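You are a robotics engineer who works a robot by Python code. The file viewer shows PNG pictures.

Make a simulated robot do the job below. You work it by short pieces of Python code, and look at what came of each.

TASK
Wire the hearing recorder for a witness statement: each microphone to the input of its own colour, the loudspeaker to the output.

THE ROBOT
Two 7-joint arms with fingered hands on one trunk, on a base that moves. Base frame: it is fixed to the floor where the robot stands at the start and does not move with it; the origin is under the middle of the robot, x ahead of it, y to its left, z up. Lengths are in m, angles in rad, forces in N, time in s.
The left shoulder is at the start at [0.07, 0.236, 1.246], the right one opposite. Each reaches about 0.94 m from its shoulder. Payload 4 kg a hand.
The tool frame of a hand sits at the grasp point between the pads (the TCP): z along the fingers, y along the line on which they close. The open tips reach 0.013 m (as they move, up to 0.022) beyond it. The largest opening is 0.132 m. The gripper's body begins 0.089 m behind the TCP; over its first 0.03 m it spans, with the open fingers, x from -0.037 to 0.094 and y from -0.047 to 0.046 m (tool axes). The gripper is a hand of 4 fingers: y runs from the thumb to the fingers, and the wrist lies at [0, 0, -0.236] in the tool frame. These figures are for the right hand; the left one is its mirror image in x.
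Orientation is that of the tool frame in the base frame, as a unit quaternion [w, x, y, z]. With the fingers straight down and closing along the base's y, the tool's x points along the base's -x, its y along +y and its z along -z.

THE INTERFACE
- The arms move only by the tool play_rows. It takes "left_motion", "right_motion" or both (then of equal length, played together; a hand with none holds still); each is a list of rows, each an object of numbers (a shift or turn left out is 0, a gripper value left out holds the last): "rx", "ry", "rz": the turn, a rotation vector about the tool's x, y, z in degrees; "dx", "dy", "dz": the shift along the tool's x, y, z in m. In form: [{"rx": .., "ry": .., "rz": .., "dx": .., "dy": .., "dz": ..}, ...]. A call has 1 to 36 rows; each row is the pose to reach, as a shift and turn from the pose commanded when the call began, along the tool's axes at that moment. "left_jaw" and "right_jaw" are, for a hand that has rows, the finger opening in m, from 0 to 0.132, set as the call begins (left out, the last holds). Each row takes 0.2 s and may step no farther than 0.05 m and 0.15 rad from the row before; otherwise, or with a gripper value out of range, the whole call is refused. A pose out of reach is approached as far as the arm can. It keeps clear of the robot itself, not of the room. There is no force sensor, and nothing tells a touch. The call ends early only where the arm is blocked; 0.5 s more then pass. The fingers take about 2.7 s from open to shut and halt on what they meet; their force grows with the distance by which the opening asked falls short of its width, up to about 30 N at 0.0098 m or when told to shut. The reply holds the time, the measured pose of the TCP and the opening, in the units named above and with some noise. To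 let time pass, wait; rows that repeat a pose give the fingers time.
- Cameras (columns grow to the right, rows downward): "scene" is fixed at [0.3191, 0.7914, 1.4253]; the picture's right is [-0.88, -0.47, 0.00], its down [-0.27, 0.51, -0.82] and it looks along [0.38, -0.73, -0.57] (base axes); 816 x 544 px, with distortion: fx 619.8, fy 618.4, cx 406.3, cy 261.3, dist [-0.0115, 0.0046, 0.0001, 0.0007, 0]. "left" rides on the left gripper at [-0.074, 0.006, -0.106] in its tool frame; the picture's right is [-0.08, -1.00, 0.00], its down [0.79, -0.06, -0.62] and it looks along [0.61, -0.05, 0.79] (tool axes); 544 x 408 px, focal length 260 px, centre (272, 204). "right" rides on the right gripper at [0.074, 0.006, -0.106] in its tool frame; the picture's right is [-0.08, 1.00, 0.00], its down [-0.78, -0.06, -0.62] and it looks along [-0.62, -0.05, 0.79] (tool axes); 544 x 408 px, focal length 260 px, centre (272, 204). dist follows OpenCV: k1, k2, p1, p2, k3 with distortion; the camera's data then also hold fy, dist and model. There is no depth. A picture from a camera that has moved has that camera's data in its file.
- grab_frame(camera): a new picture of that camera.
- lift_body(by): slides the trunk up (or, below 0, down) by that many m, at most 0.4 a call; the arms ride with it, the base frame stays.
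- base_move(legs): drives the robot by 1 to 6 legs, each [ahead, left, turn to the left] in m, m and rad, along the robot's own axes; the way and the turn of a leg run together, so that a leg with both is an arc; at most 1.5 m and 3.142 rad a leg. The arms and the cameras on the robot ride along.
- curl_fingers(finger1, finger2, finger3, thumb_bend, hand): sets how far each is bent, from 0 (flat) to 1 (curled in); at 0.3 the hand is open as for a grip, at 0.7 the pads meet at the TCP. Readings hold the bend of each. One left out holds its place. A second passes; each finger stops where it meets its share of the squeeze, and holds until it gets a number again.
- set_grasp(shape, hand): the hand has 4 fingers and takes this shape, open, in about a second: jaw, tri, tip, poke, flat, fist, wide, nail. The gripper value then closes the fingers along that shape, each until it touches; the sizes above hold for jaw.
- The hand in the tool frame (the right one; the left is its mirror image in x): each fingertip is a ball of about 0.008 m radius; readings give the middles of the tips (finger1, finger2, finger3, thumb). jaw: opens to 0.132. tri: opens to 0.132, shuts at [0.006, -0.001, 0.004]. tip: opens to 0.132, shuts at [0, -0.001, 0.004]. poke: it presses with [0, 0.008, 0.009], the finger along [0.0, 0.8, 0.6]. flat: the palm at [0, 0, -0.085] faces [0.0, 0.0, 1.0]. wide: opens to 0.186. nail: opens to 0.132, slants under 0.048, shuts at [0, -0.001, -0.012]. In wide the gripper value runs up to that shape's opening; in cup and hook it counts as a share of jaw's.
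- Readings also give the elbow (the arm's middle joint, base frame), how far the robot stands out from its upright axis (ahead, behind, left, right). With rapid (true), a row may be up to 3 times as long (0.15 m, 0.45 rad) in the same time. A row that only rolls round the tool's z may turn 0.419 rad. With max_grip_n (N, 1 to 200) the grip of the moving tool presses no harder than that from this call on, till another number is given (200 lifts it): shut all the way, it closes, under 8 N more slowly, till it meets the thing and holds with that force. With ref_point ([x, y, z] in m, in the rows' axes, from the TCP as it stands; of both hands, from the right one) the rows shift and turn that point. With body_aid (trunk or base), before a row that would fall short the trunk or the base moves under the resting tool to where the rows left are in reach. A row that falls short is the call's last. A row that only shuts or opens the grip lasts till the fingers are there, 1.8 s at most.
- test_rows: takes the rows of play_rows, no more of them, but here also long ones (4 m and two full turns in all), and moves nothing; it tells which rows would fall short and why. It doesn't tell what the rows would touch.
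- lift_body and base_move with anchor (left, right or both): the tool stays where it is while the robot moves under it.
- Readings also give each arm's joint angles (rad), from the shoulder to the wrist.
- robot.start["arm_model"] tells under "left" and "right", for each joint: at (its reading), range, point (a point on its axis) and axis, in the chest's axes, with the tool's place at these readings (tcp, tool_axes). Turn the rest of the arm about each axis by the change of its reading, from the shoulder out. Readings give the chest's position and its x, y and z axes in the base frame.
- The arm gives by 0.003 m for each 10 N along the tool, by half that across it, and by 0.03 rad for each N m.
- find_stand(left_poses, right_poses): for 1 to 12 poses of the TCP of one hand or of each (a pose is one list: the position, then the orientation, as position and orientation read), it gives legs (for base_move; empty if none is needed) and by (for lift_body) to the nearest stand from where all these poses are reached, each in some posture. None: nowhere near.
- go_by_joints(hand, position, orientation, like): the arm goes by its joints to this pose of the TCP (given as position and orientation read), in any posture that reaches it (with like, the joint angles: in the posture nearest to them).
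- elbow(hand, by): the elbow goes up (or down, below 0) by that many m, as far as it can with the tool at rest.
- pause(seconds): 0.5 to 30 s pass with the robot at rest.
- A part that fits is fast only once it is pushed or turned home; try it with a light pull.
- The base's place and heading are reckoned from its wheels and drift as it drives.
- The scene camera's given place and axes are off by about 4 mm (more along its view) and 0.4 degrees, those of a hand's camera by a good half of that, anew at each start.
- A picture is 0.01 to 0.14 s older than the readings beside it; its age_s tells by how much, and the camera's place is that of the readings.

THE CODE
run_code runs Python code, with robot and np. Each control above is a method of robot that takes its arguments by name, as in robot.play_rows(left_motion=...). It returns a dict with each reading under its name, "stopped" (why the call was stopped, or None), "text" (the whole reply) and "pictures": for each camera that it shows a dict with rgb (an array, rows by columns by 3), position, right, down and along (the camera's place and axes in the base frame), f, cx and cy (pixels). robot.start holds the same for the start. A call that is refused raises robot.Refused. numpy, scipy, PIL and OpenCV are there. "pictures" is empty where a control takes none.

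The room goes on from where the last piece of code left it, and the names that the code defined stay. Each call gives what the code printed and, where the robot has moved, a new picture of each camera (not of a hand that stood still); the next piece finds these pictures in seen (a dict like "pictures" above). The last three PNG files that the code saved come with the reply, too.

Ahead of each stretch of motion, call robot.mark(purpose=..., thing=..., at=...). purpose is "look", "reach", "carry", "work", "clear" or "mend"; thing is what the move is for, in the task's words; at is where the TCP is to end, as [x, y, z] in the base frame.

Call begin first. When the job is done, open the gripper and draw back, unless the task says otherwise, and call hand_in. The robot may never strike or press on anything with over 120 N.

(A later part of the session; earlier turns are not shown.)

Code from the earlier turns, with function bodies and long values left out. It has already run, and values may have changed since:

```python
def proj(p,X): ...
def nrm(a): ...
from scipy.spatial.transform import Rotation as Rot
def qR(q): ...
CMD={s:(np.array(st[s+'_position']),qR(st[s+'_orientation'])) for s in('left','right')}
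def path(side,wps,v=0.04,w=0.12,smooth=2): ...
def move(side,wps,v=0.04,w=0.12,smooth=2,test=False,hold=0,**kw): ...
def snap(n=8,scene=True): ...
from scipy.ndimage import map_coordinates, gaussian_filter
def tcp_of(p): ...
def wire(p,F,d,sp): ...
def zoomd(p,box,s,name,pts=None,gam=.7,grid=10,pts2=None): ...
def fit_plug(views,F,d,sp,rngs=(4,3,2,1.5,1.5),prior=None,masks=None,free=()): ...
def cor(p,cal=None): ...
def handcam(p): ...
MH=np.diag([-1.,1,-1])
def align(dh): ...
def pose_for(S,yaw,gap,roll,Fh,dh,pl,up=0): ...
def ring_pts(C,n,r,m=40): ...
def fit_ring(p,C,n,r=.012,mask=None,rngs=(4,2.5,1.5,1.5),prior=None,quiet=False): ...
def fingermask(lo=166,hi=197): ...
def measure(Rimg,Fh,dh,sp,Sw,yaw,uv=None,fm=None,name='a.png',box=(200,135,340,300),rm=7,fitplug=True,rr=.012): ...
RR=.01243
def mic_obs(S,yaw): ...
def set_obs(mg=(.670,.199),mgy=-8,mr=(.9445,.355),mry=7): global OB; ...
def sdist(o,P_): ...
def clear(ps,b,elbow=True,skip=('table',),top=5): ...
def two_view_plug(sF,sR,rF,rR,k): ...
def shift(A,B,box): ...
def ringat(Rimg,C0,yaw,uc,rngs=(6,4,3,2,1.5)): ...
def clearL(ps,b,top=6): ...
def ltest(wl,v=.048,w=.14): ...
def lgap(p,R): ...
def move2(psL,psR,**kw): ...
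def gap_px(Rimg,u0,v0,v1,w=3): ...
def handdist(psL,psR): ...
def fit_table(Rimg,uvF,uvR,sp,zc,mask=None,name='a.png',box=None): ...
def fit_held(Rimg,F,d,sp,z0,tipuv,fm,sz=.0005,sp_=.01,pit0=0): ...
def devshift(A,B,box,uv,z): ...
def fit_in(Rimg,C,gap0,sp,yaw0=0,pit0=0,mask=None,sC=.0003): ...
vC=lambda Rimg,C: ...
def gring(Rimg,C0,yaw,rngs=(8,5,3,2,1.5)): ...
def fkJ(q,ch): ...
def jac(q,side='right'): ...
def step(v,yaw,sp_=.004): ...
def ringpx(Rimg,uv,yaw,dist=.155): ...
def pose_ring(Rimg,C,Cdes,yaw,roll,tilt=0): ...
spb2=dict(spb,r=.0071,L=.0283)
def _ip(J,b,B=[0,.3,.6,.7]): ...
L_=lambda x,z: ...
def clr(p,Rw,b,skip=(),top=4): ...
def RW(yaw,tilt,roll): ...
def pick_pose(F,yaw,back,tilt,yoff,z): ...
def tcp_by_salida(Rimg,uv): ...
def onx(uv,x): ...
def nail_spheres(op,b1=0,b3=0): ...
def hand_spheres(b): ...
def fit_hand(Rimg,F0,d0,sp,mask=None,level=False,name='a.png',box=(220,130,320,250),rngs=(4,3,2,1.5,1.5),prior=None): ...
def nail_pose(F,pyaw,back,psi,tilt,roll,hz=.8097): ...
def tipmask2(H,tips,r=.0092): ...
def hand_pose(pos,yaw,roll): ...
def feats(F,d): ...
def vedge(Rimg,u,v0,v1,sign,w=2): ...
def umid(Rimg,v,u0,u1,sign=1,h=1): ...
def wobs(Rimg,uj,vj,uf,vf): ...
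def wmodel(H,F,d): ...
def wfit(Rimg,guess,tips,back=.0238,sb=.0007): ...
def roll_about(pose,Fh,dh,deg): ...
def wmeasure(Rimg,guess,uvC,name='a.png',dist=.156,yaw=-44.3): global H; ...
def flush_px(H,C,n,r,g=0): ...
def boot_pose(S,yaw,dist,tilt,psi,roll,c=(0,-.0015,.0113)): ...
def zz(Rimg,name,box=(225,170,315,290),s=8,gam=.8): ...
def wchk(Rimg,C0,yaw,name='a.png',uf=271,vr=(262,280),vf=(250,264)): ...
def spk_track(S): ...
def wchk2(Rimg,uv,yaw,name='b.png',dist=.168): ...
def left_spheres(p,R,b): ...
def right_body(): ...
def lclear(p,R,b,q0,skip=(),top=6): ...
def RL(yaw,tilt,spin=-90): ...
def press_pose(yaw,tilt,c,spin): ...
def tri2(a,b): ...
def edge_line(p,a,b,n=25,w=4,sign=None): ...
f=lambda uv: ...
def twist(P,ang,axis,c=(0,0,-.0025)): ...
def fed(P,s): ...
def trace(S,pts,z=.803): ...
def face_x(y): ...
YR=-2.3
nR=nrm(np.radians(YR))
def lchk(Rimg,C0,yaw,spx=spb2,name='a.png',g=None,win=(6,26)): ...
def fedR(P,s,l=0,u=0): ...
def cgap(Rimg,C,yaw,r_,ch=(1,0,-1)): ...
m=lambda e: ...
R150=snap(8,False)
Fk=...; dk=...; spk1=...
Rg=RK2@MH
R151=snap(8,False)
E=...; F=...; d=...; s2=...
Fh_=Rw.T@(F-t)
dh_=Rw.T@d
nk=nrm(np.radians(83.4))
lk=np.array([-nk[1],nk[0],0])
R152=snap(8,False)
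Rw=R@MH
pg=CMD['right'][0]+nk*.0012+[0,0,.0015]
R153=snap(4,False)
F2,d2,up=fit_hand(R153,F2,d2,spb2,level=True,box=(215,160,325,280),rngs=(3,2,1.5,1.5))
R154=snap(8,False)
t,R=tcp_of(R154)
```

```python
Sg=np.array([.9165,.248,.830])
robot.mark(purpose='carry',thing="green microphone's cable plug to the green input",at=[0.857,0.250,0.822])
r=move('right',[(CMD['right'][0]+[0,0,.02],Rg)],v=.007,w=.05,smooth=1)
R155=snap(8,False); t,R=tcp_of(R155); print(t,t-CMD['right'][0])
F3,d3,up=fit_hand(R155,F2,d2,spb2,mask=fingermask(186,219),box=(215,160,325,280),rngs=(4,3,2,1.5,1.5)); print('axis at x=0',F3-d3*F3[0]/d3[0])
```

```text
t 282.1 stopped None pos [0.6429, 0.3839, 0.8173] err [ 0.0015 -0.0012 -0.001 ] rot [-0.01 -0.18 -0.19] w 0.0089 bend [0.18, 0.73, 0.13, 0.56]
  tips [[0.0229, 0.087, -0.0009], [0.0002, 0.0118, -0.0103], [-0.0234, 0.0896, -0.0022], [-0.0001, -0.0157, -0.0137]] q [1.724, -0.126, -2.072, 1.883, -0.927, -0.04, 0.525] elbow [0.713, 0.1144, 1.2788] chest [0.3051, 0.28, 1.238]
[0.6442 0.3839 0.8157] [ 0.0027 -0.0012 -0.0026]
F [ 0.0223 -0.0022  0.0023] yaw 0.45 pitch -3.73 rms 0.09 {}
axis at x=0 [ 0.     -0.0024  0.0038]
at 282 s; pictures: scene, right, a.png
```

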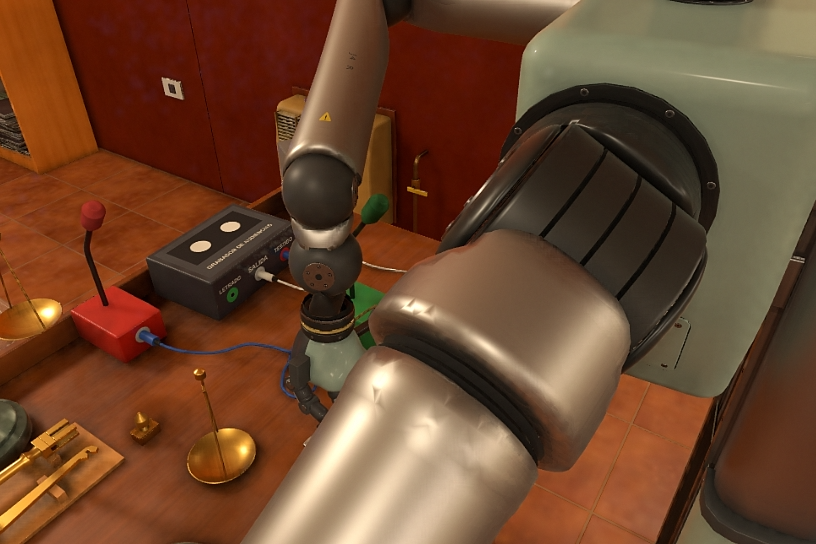

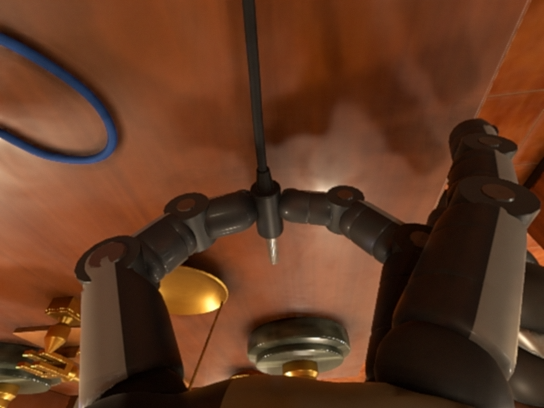

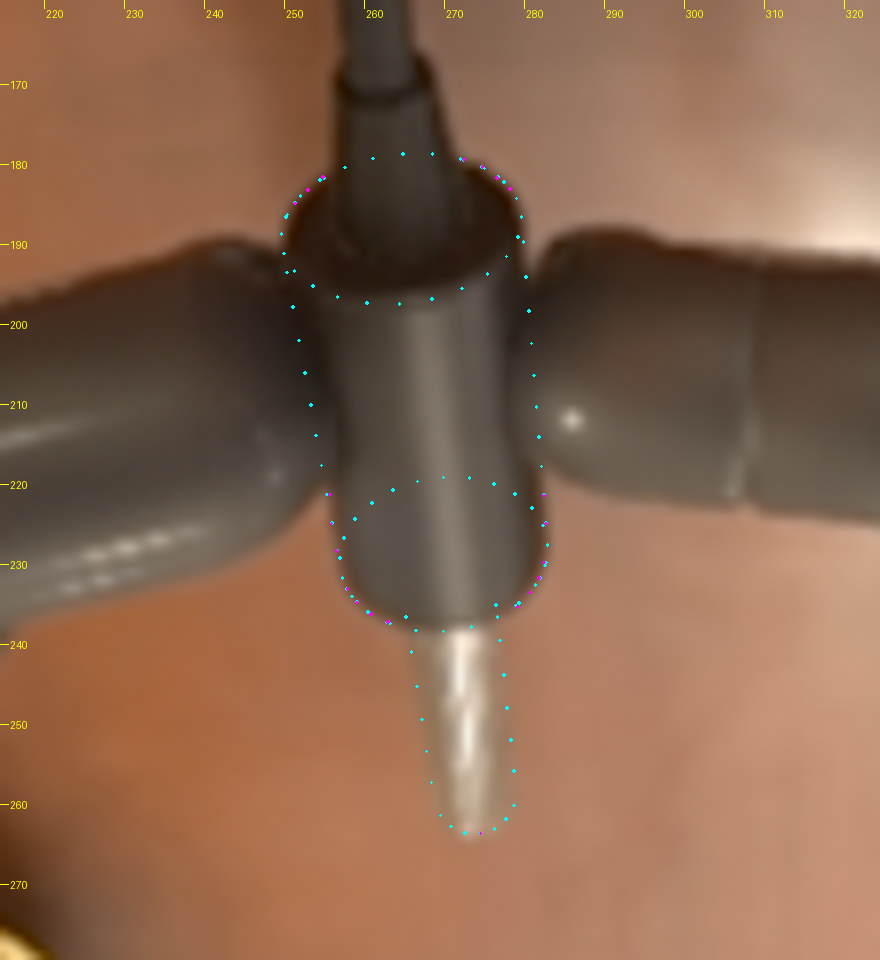

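```python
Fh,dh=F3.copy(),d3.copy()
print({k:(v if not isinstance(v,np.ndarray) else v.round(3)) for k,v in OB.items()})
Ppre=pose_for(Sg,YR,.012,0,Fh,dh,.0303); print(Ppre[0])
def carry_wp(x,y,z,yaw): 
    Rw=Rot.from_euler('z',yaw,degrees=True).as_matrix()@align(dh); return np.array([x,y,z]),Rw@MH
wps=[carry_wp(.675,.385,.836,72),carry_wp(.74,.355,.842,45),carry_wp(.80,.295,.836,15),carry_wp(.833,.259,.828,0),Ppre]
ps=move('right',wps,v=.02,w=.1,smooth=3,test=True)
clear(ps,['n',.01,.26,.26],top=8)
for g in (.0,-.012,-.024,-.0303):
    clear([pose_for(Sg,YR,g,0,Fh,dh,.0303)],['n',.01,.26,.26],top=4)
```

```text
{'rec': ('box', array([0.9817, 0.182 , 0.838 ]), array([[ 0.9992,  0.0393,  0.    ],
       [-0.0393,  0.9992, -0.    ],
       [-0.    ,  0.    ,  1.    ]]), array([0.0685, 0.0995, 0.0375])), 'spk': ('box', array([ 0.9759, -0.0463,  0.872 ]), array([[ 0.7934,  0.6088,  0.    ],
       [-0.6088,  0.7934, -0.    ],
       [-0.    ,  0.    ,  1.    ]]), array([0.048, 0.041, 0.072])), 'pan': ('cap', array([0.729, 0.486, 0.8  ]), array([0.729, 0.486, 0.81 ]), 0.046), 'stem': ('cap', array([0.727, 0.485, 0.8  ]), array([0.727, 0.485, 0.96 ]), 0.01), 'pan2': ('cap', array([0.97, 0.5 , 0.95]), array([0.97, 0.5 , 1.2 ]), 0.06), 'table': ('box', array([0.835 , 0.4   , 0.7755]), array([[ 0.9947,  0.1028,  0.    ],
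       [-0.1028,  0.9947, -0.    ],
       [-0.    ,  0.    ,  1.    ]]), array([0.29 , 0.49 , 0.025])), 'gbase': ('box', array([0.7084, 0.1964, 0.826 ]), array([[ 0.9877,  0.1564,  0.    ],
       [-0.1564,  0.9877, -0.    ],
       [-0.    ,  0.    ,  1.    ]]), array([0.055, 0.037, 0.026])), 'gneck': ('cap', array([0.7333, 0.1899, 0.85  ]), array([0.7333, 0.1899, 0.95  ]), 0.005), 'gneck2': ('cap', array([0.7333, 0.1899, 0.95  ]), array([0.7045, 0.194 , 0.992 ]), 0.005), 'ghead': ('cap', array([0.7006, 0.1945, 0.999 ]), array([0.6828, 0.197 , 1.028 ]), 0.018), 'rbase': ('box', array([1.0213, 0.3746, 0.826 ]), array([[ 0.9957,  0.0924,  0.    ],
       [-0.0924,  0.9957, -0.    ],
       [-0.    ,  0.    ,  1.    ]]), array([0.055, 0.037, 0.026])), 'rneck': ('cap', array([1.0422, 0.3727, 0.85  ]), array([1.0422, 0.3727, 0.95  ]), 0.005), 'rneck2': ('cap', array([1.0422, 0.3727, 0.95  ]), array([1.0133, 0.3754, 0.992 ]), 0.005), 'rhead': ('cap', array([1.0093, 0.3757, 0.999 ]), array([0.9914, 0.3774, 1.028 ]), 0.018), 'base2': ('cap', array([0.662, 0.635, 0.8  ]), array([0.662, 0.635, 0.81 ]), 0.075), 'pan3': ('cap', array([0.746, 0.746, 0.8  ]), array([0.746, 0.746, 0.95 ]), 0.05), 'b2': ('cap', array([0.9665, 0.3797, 0.83  ]), array([0.9267, 0.3834, 0.83  ]), 0.007), 'w1': ('cap', array([ 0.937, -0.019,  0.83 ]), array([0.9054, 0.0055, 0.83  ]), 0.006), 'b1': ('cap', array([0.9125, 0.12  , 0.83  ]), array([0.872 , 0.1216, 0.829 ]), 0.0072), 'w2': ('cap', array([0.9145, 0.184 , 0.83  ]), array([0.876 , 0.1855, 0.829 ]), 0.006)}
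[0.8523 0.253  0.8263]
18 every row is in reach
right fingertips at the last pose, as now bent (base frame): [[0.834, 0.339, 0.825], [0.853, 0.262, 0.837], [0.88, 0.34, 0.829], [0.851, 0.235, 0.839]]
18 [('pan', (0.0186, 'f3', 7)), ('w2', (0.0298, 'th', 17)), ('rec', (0.037, 'f3', 17)), ('gbase', (0.0408, 'th', 13)), ('stem', (0.0468, 'f3', 7)), ('ghead', (0.0524, 'fore', 0)), ('gneck', (0.0527, 'cam', 16)), ('gneck2', (0.053, 'cam', 16))]
1 [('w2', (0.0238, 'th', 0)), ('rec', (0.0267, 'f3', 0)), ('b2', (0.0493, 'f3', 0)), ('gneck', (0.0581, 'cam', 0))]
1 [('rec', (0.0176, 'f3', 0)), ('w2', (0.0205, 'th', 0)), ('b2', (0.044, 'f3', 0)), ('rbase', (0.0533, 'f3', 0))]
1 [('rec', (0.0115, 'f3', 0)), ('w2', (0.0201, 'th', 0)), ('b2', (0.0408, 'f3', 0)), ('rbase', (0.0418, 'f3', 0))]
1 [('rec', (0.0102, 'f3', 0)), ('w2', (0.02, 'th', 0)), ('rbase', (0.0359, 'f3', 0)), ('b2', (0.0401, 'f3', 0))]
at 282 s; pictures: scene
```

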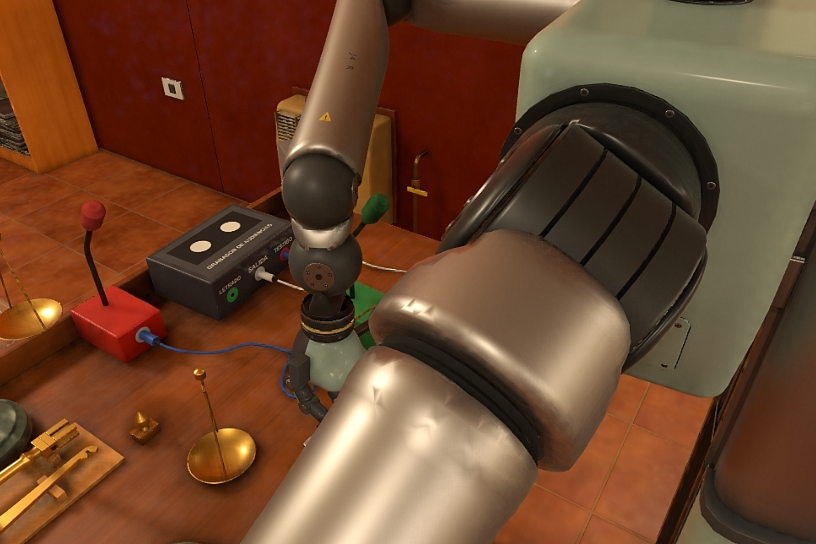

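```python
Ppre=pose_for(Sg,YR,.014,0,Fh,dh,.0303)
wps=[carry_wp(.675,.382,.838,70),carry_wp(.738,.348,.844,42),carry_wp(.797,.292,.837,14),carry_wp(.83,.259,.829,0),Ppre]
ps=path('right',wps,.018,.09,3); clear(ps,['n',.01,.26,.26],top=4)
robot.mark(purpose='carry',thing="green microphone's cable plug to the green input",at=[float(x) for x in Ppre[0]])
r=move('right',wps,v=.018,w=.09,smooth=3,right_jaw=0.0,max_grip_n=9)
R156,S156=snap(8)
F4,d4,C4,off=measure(R156,Fh,dh,spb2,Sg,YR,fm=fingermask(186,219),box=(205,160,335,320),rr=RR)
print('axis at x=0',F4-d4*F4[0]/d4[0])
```

```text
20 [('pan', (0.0227, 'f3', 9)), ('w2', (0.0311, 'th', 19)), ('gbase', (0.0369, 'th', 14)), ('rec', (0.0388, 'f3', 19))]
t 286.6 stopped None pos [0.8508, 0.2519, 0.8259] err [ 0.0005 -0.0012 -0.0004] rot [-0.05 -0.4   0.11] w 0.008 bend [0.27, 0.73, 0.15, 0.9]
  tips [[0.0229, 0.0777, 0.0026], [0.0002, 0.0118, -0.0103], [-0.0227, 0.0882, -0.0016], [0.0005, -0.0152, -0.0137]] q [1.658, 0.168, -2.03, 1.499, -1.117, 0.045, 1.395] elbow [0.7201, 0.0151, 1.255] chest [0.3067, 0.2798, 1.2382]
F [ 0.0207 -0.0016  0.0046] yaw 0.97 pitch -4.73 rms 0.12 {}
predicted C [ 0.0664 -0.0012  0.0007]
ring [ 0.0663 -0.0011  0.0003] rms 0.07 n 35
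socket-tip (fwd,left,up) mm [15.47 -0.13 -0.65]  plug yaw,pitch vs socket [ 0.46 -0.68] socket world [0.9164 0.2481 0.8296] tip world [0.9009 0.2489 0.8303]
axis at x=0 [ 0.     -0.002   0.0063]
at 287 s; pictures: scene, right, a.png
```

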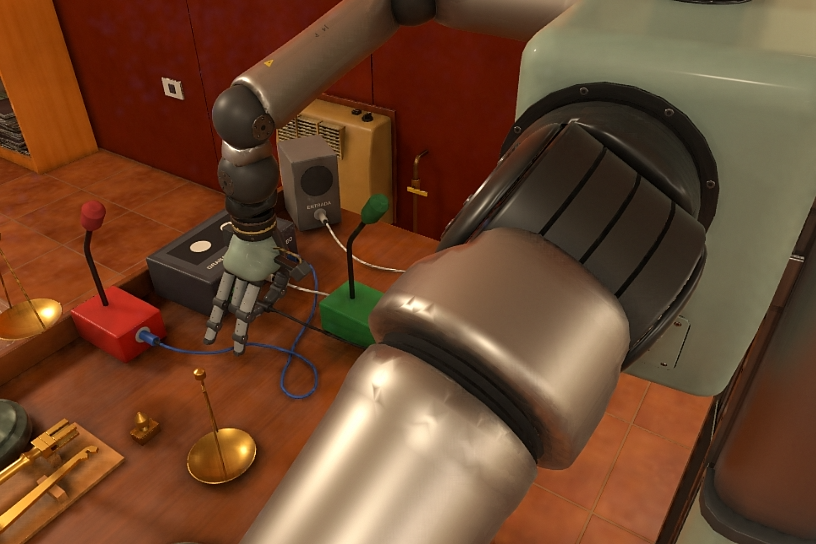

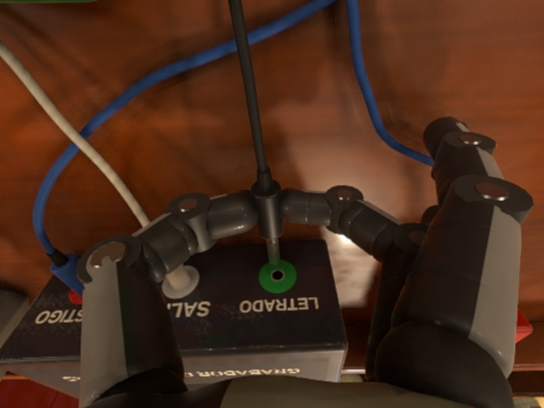

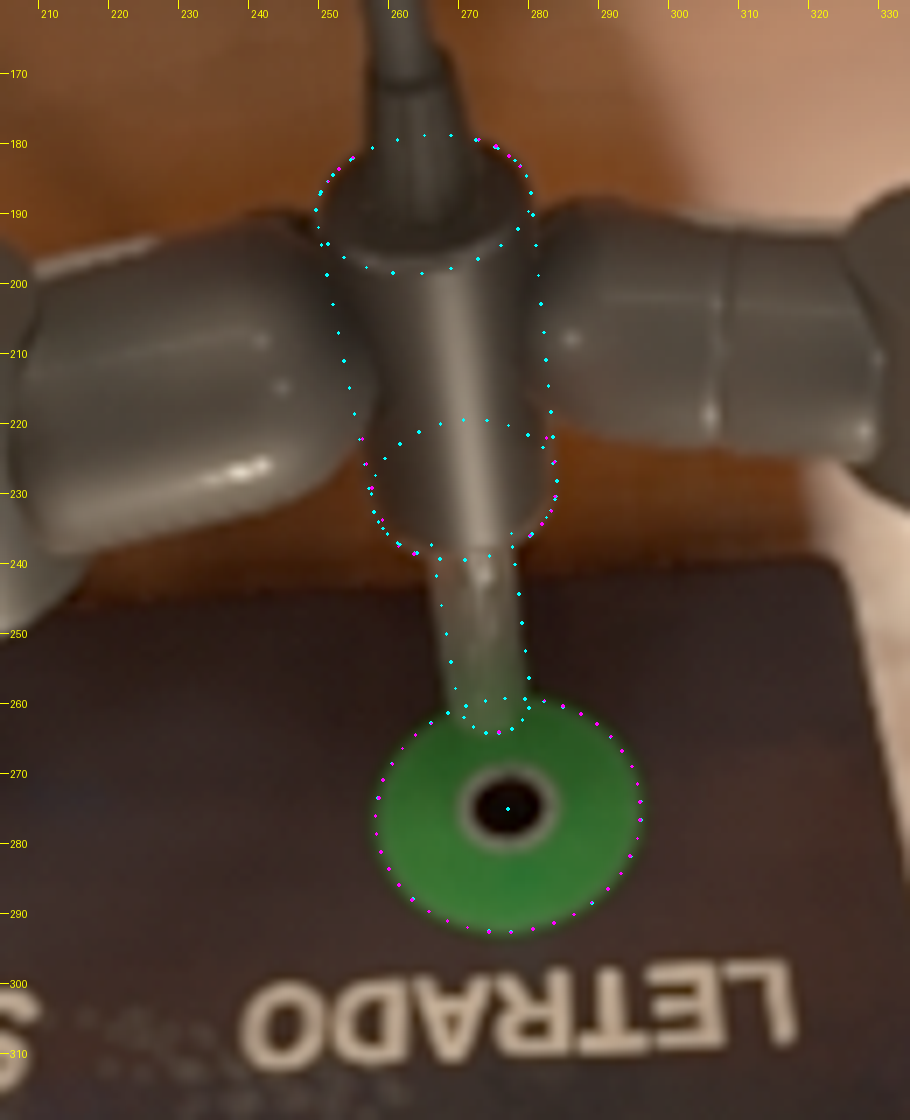

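```python
H=handcam(R156); I=R156['rgb'].astype(float).mean(2)
def pin_mid(I,v,u0,u1):
    us=np.arange(u0,u1,.05); g=map_coordinates(gaussian_filter(I,.4),[np.full_like(us,v),us],order=3); dg=g[20:]-g[:-20]; uu=us[10:-10]; m=len(uu)//2
    a=uu[:m-30][dg[:m-30].argmax()]; b=uu[m+30:][dg[m+30:].argmin()]; return a,b
for v in (246,250,254,257):
    a,b=pin_mid(I,v,262.5+(v-246)*.1,282.5+(v-246)*.1)
    ss=np.linspace(0,.03,100); pp=proj(H,F4+np.outer(ss,d4)); print(v,round(a,2),round(b,2),'mid',round((a+b)/2,2),'w',round(b-a,2),'model',np.interp(v,pp[:,1],pp[:,0]).round(2))
for z0 in (.002,.0032,.0046):
    F,d,_,E=fit_plug([H],F4,d4,spb2,rngs=(2,1.5,1.5),masks=[fingermask(186,219)],prior=lambda F,d:np.array([(F[2]-z0)/.00005]))
    tip=F+d*.0303; t,R=tcp_of(R156); Rw=R@MH; Rs=Rot.from_euler('z',YR,degrees=True).as_matrix(); print((Rs.T@Rw@(C4-tip)*1e3).round(2))
```

```text
246 266.4 278.45 mid 272.43 w 12.05 model 273.22
250 267.25 278.6 mid 272.93 w 11.35 model 273.79
254 267.5 279.3 mid 273.4 w 11.8 model 274.36
257 268.2 279.6 mid 273.9 w 11.4 model 274.79
F [ 0.0242 -0.0018  0.002 ] yaw 1.78 pitch 3.94 rms 0.09 {}
[12.09 -0.35 -2.91]
F [ 0.022  -0.0017  0.0032] yaw 1.21 pitch -2.87 rms 0.14 {}
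[14.04 -0.21 -0.36]
F [ 0.0207 -0.0016  0.0046] yaw 0.95 pitch -4.7 rms 0.12 {}
[15.49 -0.12 -0.7 ]
at 287 s; pictures: none, as the robot has not moved
```

```python
robot.mark(purpose='work',thing="green microphone's cable plug into the green input",at=[0.895,0.251,0.826])
P1=fedR(CMD['right'],12.5,.35,-.3)
r=move('right',[P1],v=.005,w=.09,smooth=1)
R157=snap(8,False)
F5,d5,C5,off=measure(R157,F4,d4,spb2,Sg,YR,fm=fingermask(186,219),box=(215,165,335,300),rr=RR)
print('axis at x=0',F5-d5*F5[0]/d5[0])
```

```text
t 287.6 stopped None pos [0.8639, 0.2515, 0.8262] err [ 0.0011 -0.0014  0.0002] rot [-0.04 -0.17 -0.  ] w 0.008 bend [0.27, 0.73, 0.15, 0.9]
  tips [[0.0229, 0.0777, 0.0026], [0.0002, 0.0118, -0.0103], [-0.0227, 0.0882, -0.0016], [0.0005, -0.0152, -0.0137]] q [1.655, 0.15, -2.035, 1.438, -1.117, 0.072, 1.356] elbow [0.7219, 0.02, 1.253] chest [0.3069, 0.2799, 1.2382]
F [ 0.02   -0.0016  0.0054] yaw 0.73 pitch -5.38 rms 0.09 {}
predicted C [ 0.0521 -0.0008 -0.0002]
ring [ 0.0524 -0.0017  0.001 ] rms 0.06 n 36
socket-tip (fwd,left,up) mm [ 2.4  -0.46 -1.41]  plug yaw,pitch vs socket [ 0.16 -1.59] socket world [0.9168 0.2471 0.8312] tip world [0.9144 0.2476 0.8326]
axis at x=0 [ 0.     -0.0019  0.0073]
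at 288 s; pictures: scene, right, a.png
```

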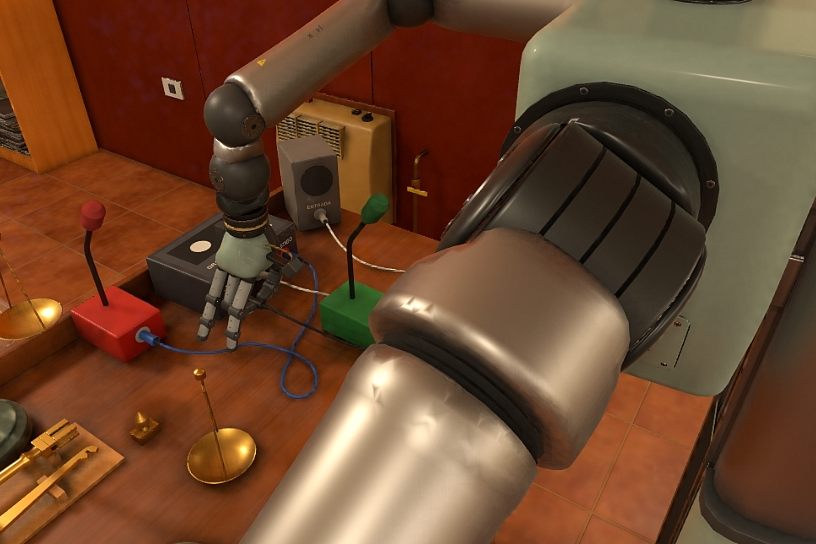

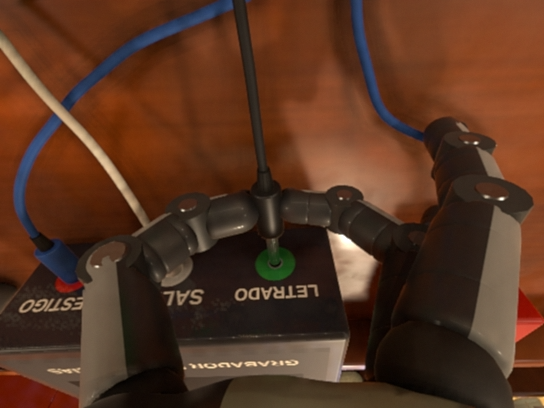

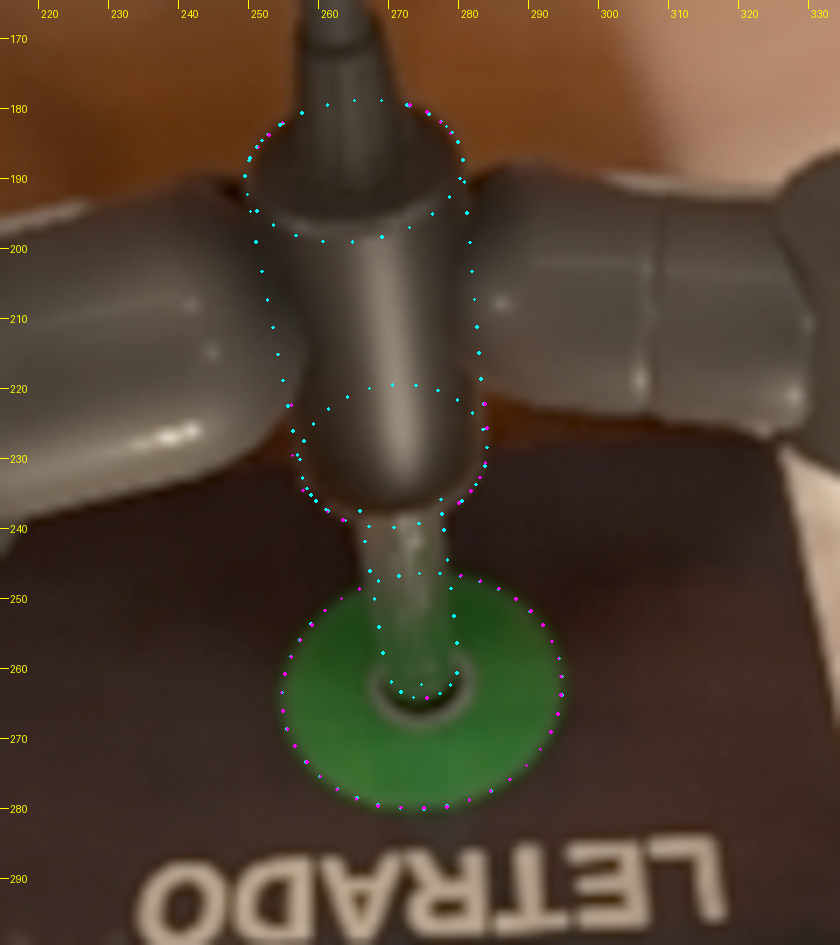

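```python
P2=fedR(CMD['right'],12.5,.2,0)
r=move('right',[P2],v=.004,w=.09,smooth=1)
R158=snap(8,False)
C6,g6=lchk(R158,C5-np.array([.012,0,-.0008]),YR,g=.018)
H=handcam(R158); zoomd(H,(215,160,335,290),7,'b.png',wire(H,Fh,dh,spb2),gam=.6)
```

```text
t 288.7 stopped None pos [0.8767, 0.2513, 0.8252] err [ 0.0014 -0.0013 -0.0008] rot [-0.04 -0.17 -0.  ] w 0.0079 bend [0.27, 0.73, 0.15, 0.9]
  tips [[0.0229, 0.0777, 0.0026], [0.0002, 0.0118, -0.0103], [-0.0227, 0.0882, -0.0016], [0.0005, -0.0152, -0.0137]] q [1.649, 0.134, -2.04, 1.379, -1.115, 0.093, 1.319] elbow [0.7237, 0.0257, 1.2507] chest [0.3069, 0.2799, 1.2382]
ring [ 0.0398 -0.0023  0.0024] rms 0.06 n 30
   world [0.917  0.2475 0.8291] err [ 0.0023 -0.0008 -0.002 ]
C [ 0.0398 -0.0023  0.0024] axis at x=0 [ 0.     -0.0027  0.0051] dist 0.03989928952302447
at 289 s; pictures: scene, right, a.png, b.png
```

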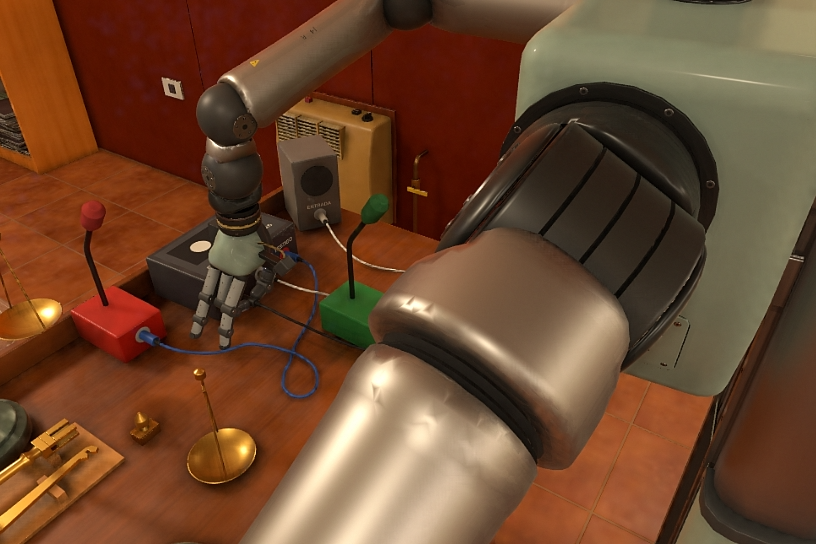

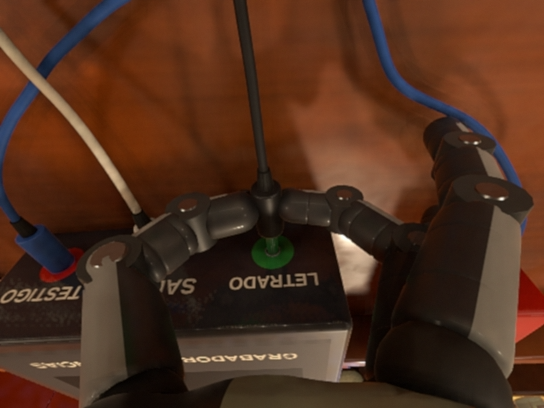

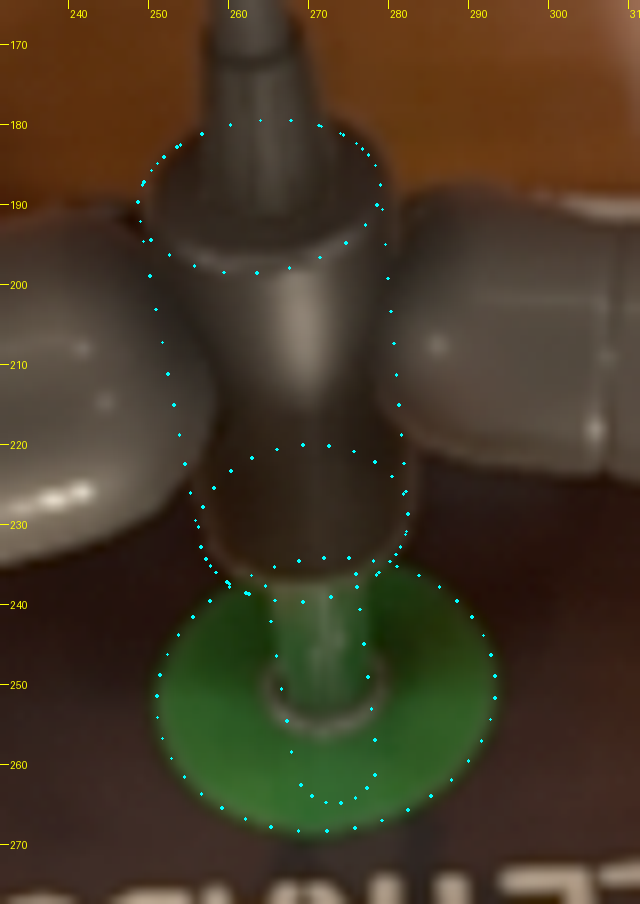

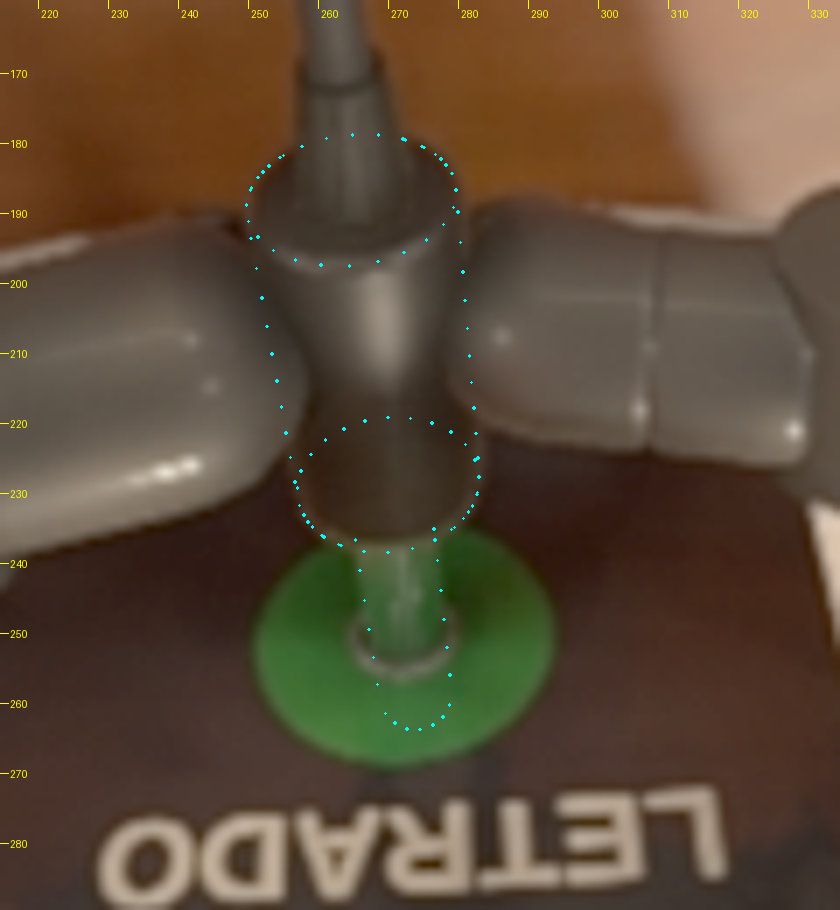

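```python
cax=(0,-.0023,.0047)
P0=CMD['right']
def strokes(P0,seq):
    return [twist(fedR(P0,s,l,u),a,nR,cax) for s,l,u,a in seq]
wps=strokes(P0,[(4,.1,0,9),(7.5,.3,.1,0),(11,.6,.3,9)])
ps=path('right',wps,.004,.09,1); clear(ps,['n',.01,.27,.15],top=5)
clear(strokes(P0,[(20,1,.5,9),(20,1,.5,0)]),['n',.01,.27,.15],top=5)
r=move('right',wps,v=.004,w=.09,smooth=1,right_jaw=0.0,max_grip_n=22)
R159=snap(8,False)
t,R=tcp_of(R159); Cp=(R@MH).T@(np.array([.917,.2475,.8291])-t)
C7,g7=lchk(R159,Cp,YR)
```

```text
6 [('rec', (0.0145, 'f3', 5)), ('w2', (0.0145, 'th', 1)), ('b2', (0.03, 'f3', 4)), ('rbase', (0.0417, 'f3', 5)), ('gneck', (0.0518, 'cam', 1))]
2 [('rec', (0.0111, 'f2', 0)), ('w2', (0.0151, 'th', 0)), ('b2', (0.027, 'f3', 1)), ('rbase', (0.0326, 'f3', 1)), ('b1', (0.0634, 'th', 0))]
t 290.6 stopped None pos [0.887, 0.2527, 0.8255] err [ 0.0007 -0.0008 -0.0012] rot [-0.43 -0.14  0.03] w 0.0048 bend [0.26, 0.73, 0.24, 0.9]
  tips [[0.0233, 0.0781, 0.004], [0.0001, 0.0101, -0.0095], [-0.0227, 0.0801, 0.0023], [-0.0013, -0.0142, -0.0136]] q [1.655, 0.251, -2.032, 1.44, -0.977, 0.115, 1.278] elbow [0.7199, -0.0143, 1.2491] chest [0.3055, 0.2804, 1.2337]
ring [ 0.0274 -0.0016  0.0061] rms 0.36 n 20
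   world [0.9135 0.2495 0.8336] err [ 0.0004  0.     -0.0006]
px 13.85 flush 8.4 gap mm 4.5
C [ 0.0274 -0.0016  0.0061] axis at x=0 [ 0.     -0.0018  0.008 ] dist 0.02749431436621319
at 291 s; pictures: scene, right, a.png
```

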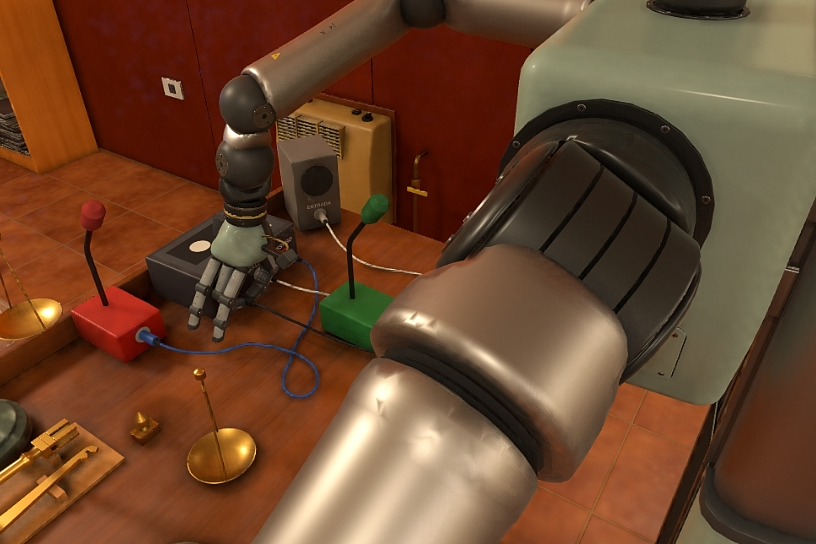

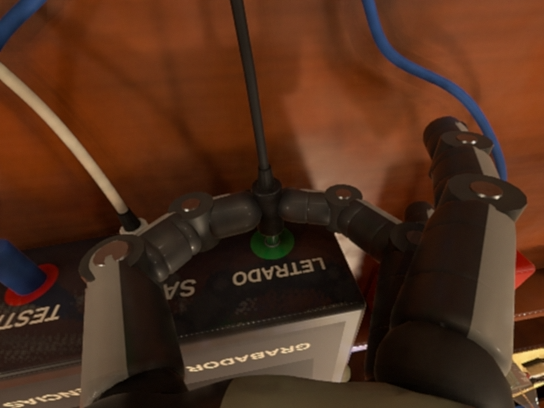

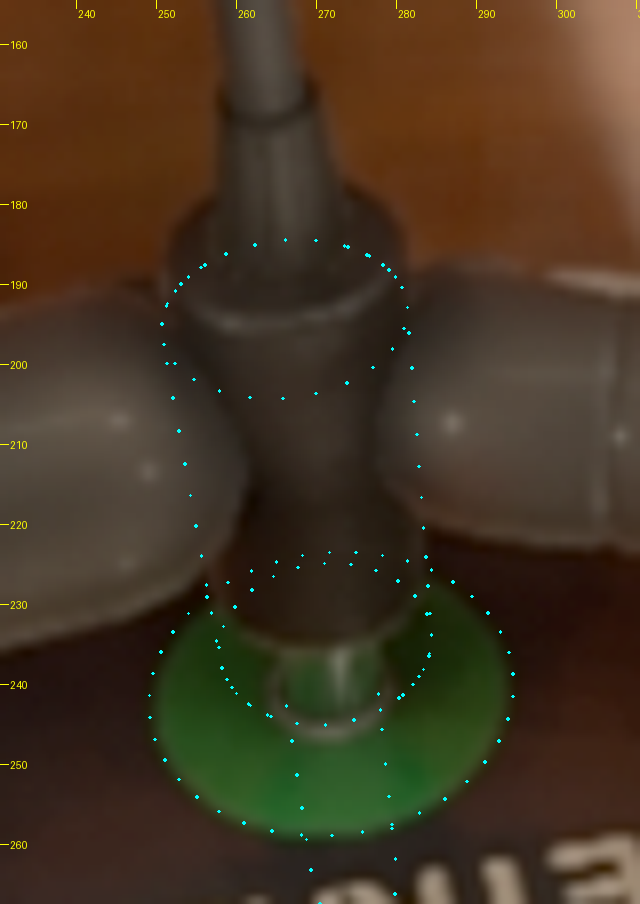

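```python
def gchk(Rimg,Sw=np.array([.917,.2475,.8291]),name='a.png'):
    H=handcam(Rimg); t,R=tcp_of(Rimg); Rw=R@MH; n=Rw.T@nR; C0=Rw.T@(Sw-t); v0=proj(H,C0)[1]
    G=dict(H); I=Rimg['rgb'].astype(float); gr=np.clip((I[...,1]-.5*(I[...,0]+I[...,2]))*3+40,0,255); G['rgb']=np.dstack([gr]*3)
    C,e=fit_ring(G,C0,n,r=RR,mask=lambda e:e[:,1]>v0-4,rngs=(3,2,1.5,1.5)); print('   world',t+Rw@C,'err',t-CMD['right'][0])
    uc=int(round(proj(H,C)[0])); vb=proj(H,ring_pts(C,n,RR)[0])[:,1].max()
    col=gr[:,uc-3:uc+3].mean(1); print('col',[(v,int(col[v])) for v in range(int(vb)-30,int(vb)+2,1)])
    return C,n,vb,H
C7,n7,vb,H=gchk(R159)
print([(g,round(vb-flush_px(H,C7,n7,.0071,g/1e3),1)) for g in range(0,14)])
zoomd(H,(230,160,315,270),8,'a.png',np.r_[wire(H,C7-n7*.0105,n7,spb2),proj(H,ring_pts(C7,n7,RR)[0])])
print('axis at x=0',C7-n7*C7[0]/n7[0],'dist',C7[0]/n7[0])
```

```text
ring [ 0.0321 -0.0021  0.0022] rms 0.05 n 25
   world [0.9185 0.2493 0.8299] err [ 0.0004  0.     -0.0006]
col [(228, 39), (229, 39), (230, 38), (231, 39), (232, 40), (233, 40), (234, 43), (235, 51), (236, 62), (237, 76), (238, 86), (239, 90), (240, 92), (241, 93), (242, 93), (243, 88), (244, 75), (245, 66), (246, 71), (247, 95), (248, 123), (249, 140), (250, 146), (251, 151), (252, 156), (253, 160), (254, 165), (255, 170), (256, 171), (257, 167), (258, 144), (259, 101)]
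[(0, np.float64(250.9)), (1, np.float64(249.8)), (2, np.float64(248.6)), (3, np.float64(247.4)), (4, np.float64(246.3)), (5, np.float64(245.1)), (6, np.float64(243.9)), (7, np.float64(242.7)), (8, np.float64(241.5)), (9, np.float64(240.3)), (10, np.float64(239.0)), (11, np.float64(237.8)), (12, np.float64(236.5)), (13, np.float64(235.2))]
axis at x=0 [ 0.     -0.0023  0.0043] dist 0.032211832200267874
at 291 s; pictures: a.png
```

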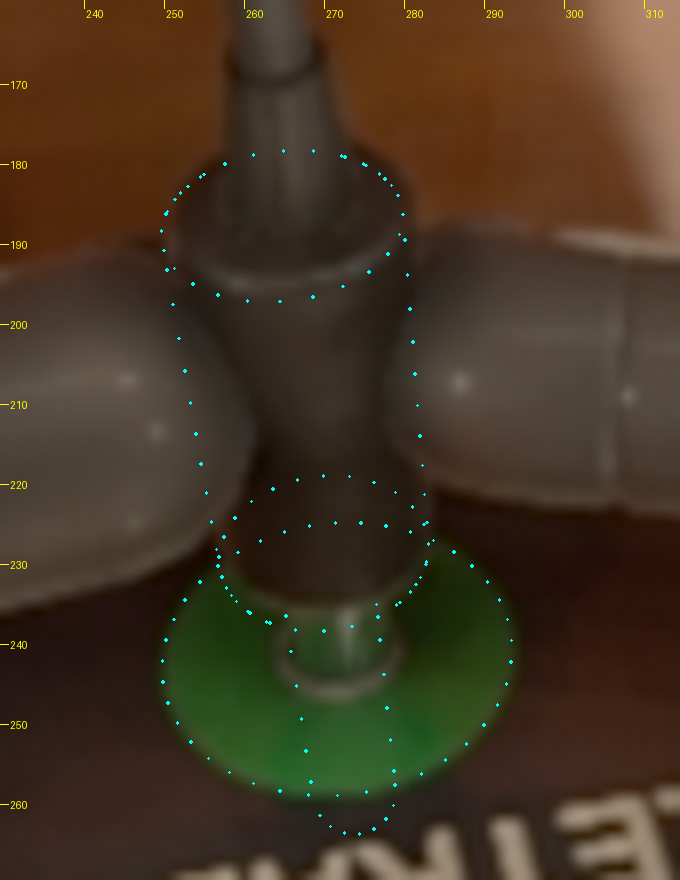

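```python
wps=strokes(P0,[(13.5,.8,.4,0),(16,1.0,.5,9),(18.5,1.2,.6,0)])
r=move('right',wps,v=.004,w=.09,smooth=1)
R160=snap(8,False)
def gshow(Rimg,name='a.png'):
    C,n,vb,H=gchk(Rimg); 
    print([(g,float(round(vb-flush_px(H,C,n,.0071,g/1e3),1))) for g in range(0,14)])
    print('axis at x=0',C-n*C[0]/n[0],'dist',C[0]/n[0]); return C,n,vb,H
C8,n8,vb,H=gshow(R160)
zoomd(H,(230,150,315,265),8,'a.png',np.r_[proj(H,ring_pts(C8,n8,RR)[0])])
```

```text
t 292.2 stopped None pos [0.8901, 0.2519, 0.8246] err [-0.0037 -0.0012 -0.002 ] rot [-0.04  0.06 -0.  ] w 0.0043 bend [0.26, 0.74, 0.25, 0.89]
  tips [[0.0233, 0.0781, 0.004], [0.0001, 0.0101, -0.0095], [-0.023, 0.0797, 0.0032], [-0.0001, -0.0137, -0.012]] q [1.662, 0.11, -2.061, 1.318, -1.103, 0.141, 1.288] elbow [0.7189, 0.0325, 1.2477] chest [0.304, 0.2791, 1.2347]
ring [ 0.0289 -0.0019  0.0028] rms 0.05 n 24
   world [0.918  0.2479 0.8297] err [-0.0044 -0.0018 -0.0015]
col [(225, 39), (226, 39), (227, 39), (228, 39), (229, 40), (230, 39), (231, 41), (232, 42), (233, 47), (234, 61), (235, 75), (236, 85), (237, 92), (238, 94), (239, 94), (240, 86), (241, 74), (242, 66), (243, 77), (244, 103), (245, 131), (246, 145), (247, 150), (248, 155), (249, 157), (250, 159), (251, 161), (252, 162), (253, 163), (254, 158), (255, 135), (256, 96)]
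[(0, 247.7), (1, 246.6), (2, 245.4), (3, 244.2), (4, 243.0), (5, 241.7), (6, 240.5), (7, 239.2), (8, 238.0), (9, 236.7), (10, 235.4), (11, 234.1), (12, 232.8), (13, 231.5)]
axis at x=0 [ 0.     -0.0022  0.0047] dist 0.02897467803294751
at 292 s; pictures: scene, right, a.png
```

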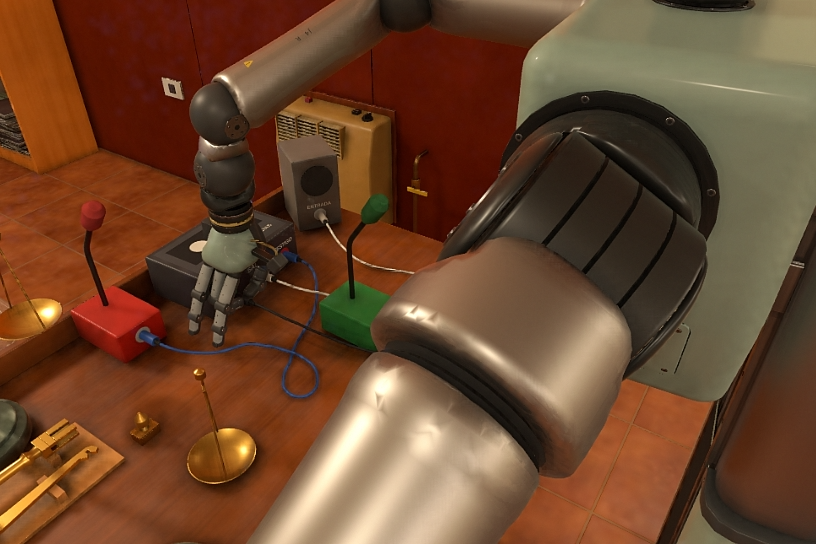

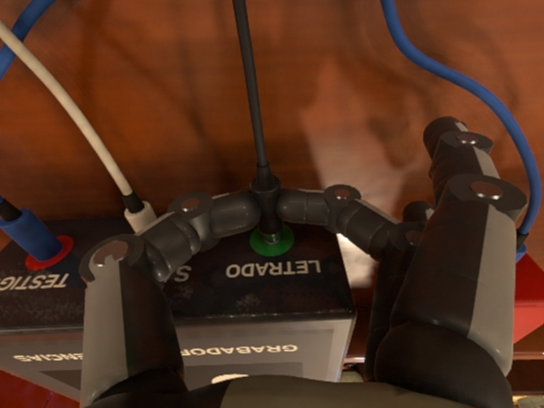

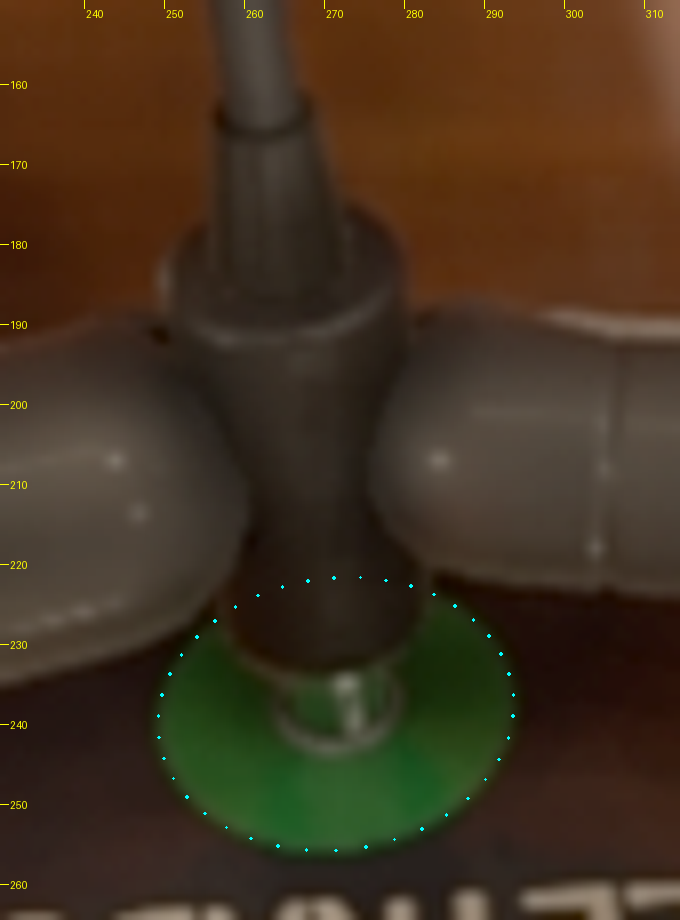

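```python
Sw=np.array([.917,.2475,.8292]); e0=np.array([.002,-.0008,-.0016])
pB,RB=boot_pose(Sw,YR,.0105+.0283+.0105,5,1.5,0,c=(0,-.0015,.0122)); PB=(pB-e0,RB@MH)
A=fedR(CMD['right'],-9,-1.0,-.4)
A2=fedR(A,-9,0,-2)
wps=[A,(A2[0],A2[1]),PB]
print(CMD['right'][0],A[0],A2[0],PB[0])
ps=path('right',wps,.0045,.09,1); clear(ps,['n',.024,.1,.1],top=5,skip=())
robot.mark(purpose='reach',thing="shoulder of the green microphone's cable plug",at=[float(x) for x in PB[0]])
r=move('right',wps,v=.0045,w=.09,smooth=1,right_jaw=.023,max_grip_n=200)
R161=snap(8,False)
C9,n9,vb,H=gshow(R161)
zoomd(H,(225,170,320,285),8,'a.png',np.r_[wire(H,C9-n9*.0105,n9,spb2),proj(H,ring_pts(C9,n9,RR)[0])])
```

```text
[0.8938 0.2531 0.8266] [0.8848 0.2524 0.8262] [0.8758 0.2528 0.8242] [0.8668 0.2517 0.8186]
7 [('table', (0.0127, 'f1', 6)), ('w2', (0.0132, 'th', 6)), ('rec', (0.0173, 'th', 0)), ('b2', (0.0238, 'f3', 0)), ('rbase', (0.0382, 'f3', 0))]
t 294.2 stopped None pos [0.8679, 0.25, 0.819] err [ 0.0011 -0.0017  0.0004] rot [ 0.17 -0.16 -0.22] w 0.0241 bend [0.0, 0.68, 0.01, 0.52]
  tips [[0.0232, 0.1024, -0.0122], [0.0005, 0.0202, -0.0113], [-0.0227, 0.1021, -0.012], [-0.0003, -0.0223, -0.013]] q [1.658, 0.154, -2.051, 1.449, -1.093, 0.051, 1.332] elbow [0.7214, 0.0171, 1.2515] chest [0.306, 0.2799, 1.2346]
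ring [ 0.051  -0.0007  0.0076] rms 0.05 n 25
   world [0.9177 0.2481 0.831 ] err [ 0.0007 -0.0021  0.0002]
col [(258, 40), (259, 41), (260, 40), (261, 41), (262, 41), (263, 42), (264, 42), (265, 42), (266, 43), (267, 46), (268, 51), (269, 56), (270, 61), (271, 63), (272, 62), (273, 58), (274, 61), (275, 83), (276, 122), (277, 159), (278, 178), (279, 186), (280, 192), (281, 195), (282, 198), (283, 201), (284, 205), (285, 209), (286, 209), (287, 199), (288, 166), (289, 114)]
[(0, 280.2), (1, 279.2), (2, 278.3), (3, 277.4), (4, 276.4), (5, 275.5), (6, 274.5), (7, 273.6), (8, 272.6), (9, 271.6), (10, 270.6), (11, 269.6), (12, 268.6), (13, 267.5)]
axis at x=0 [0.     0.0005 0.0122] dist 0.051264503088994696
at 294 s; pictures: scene, right, a.png
```

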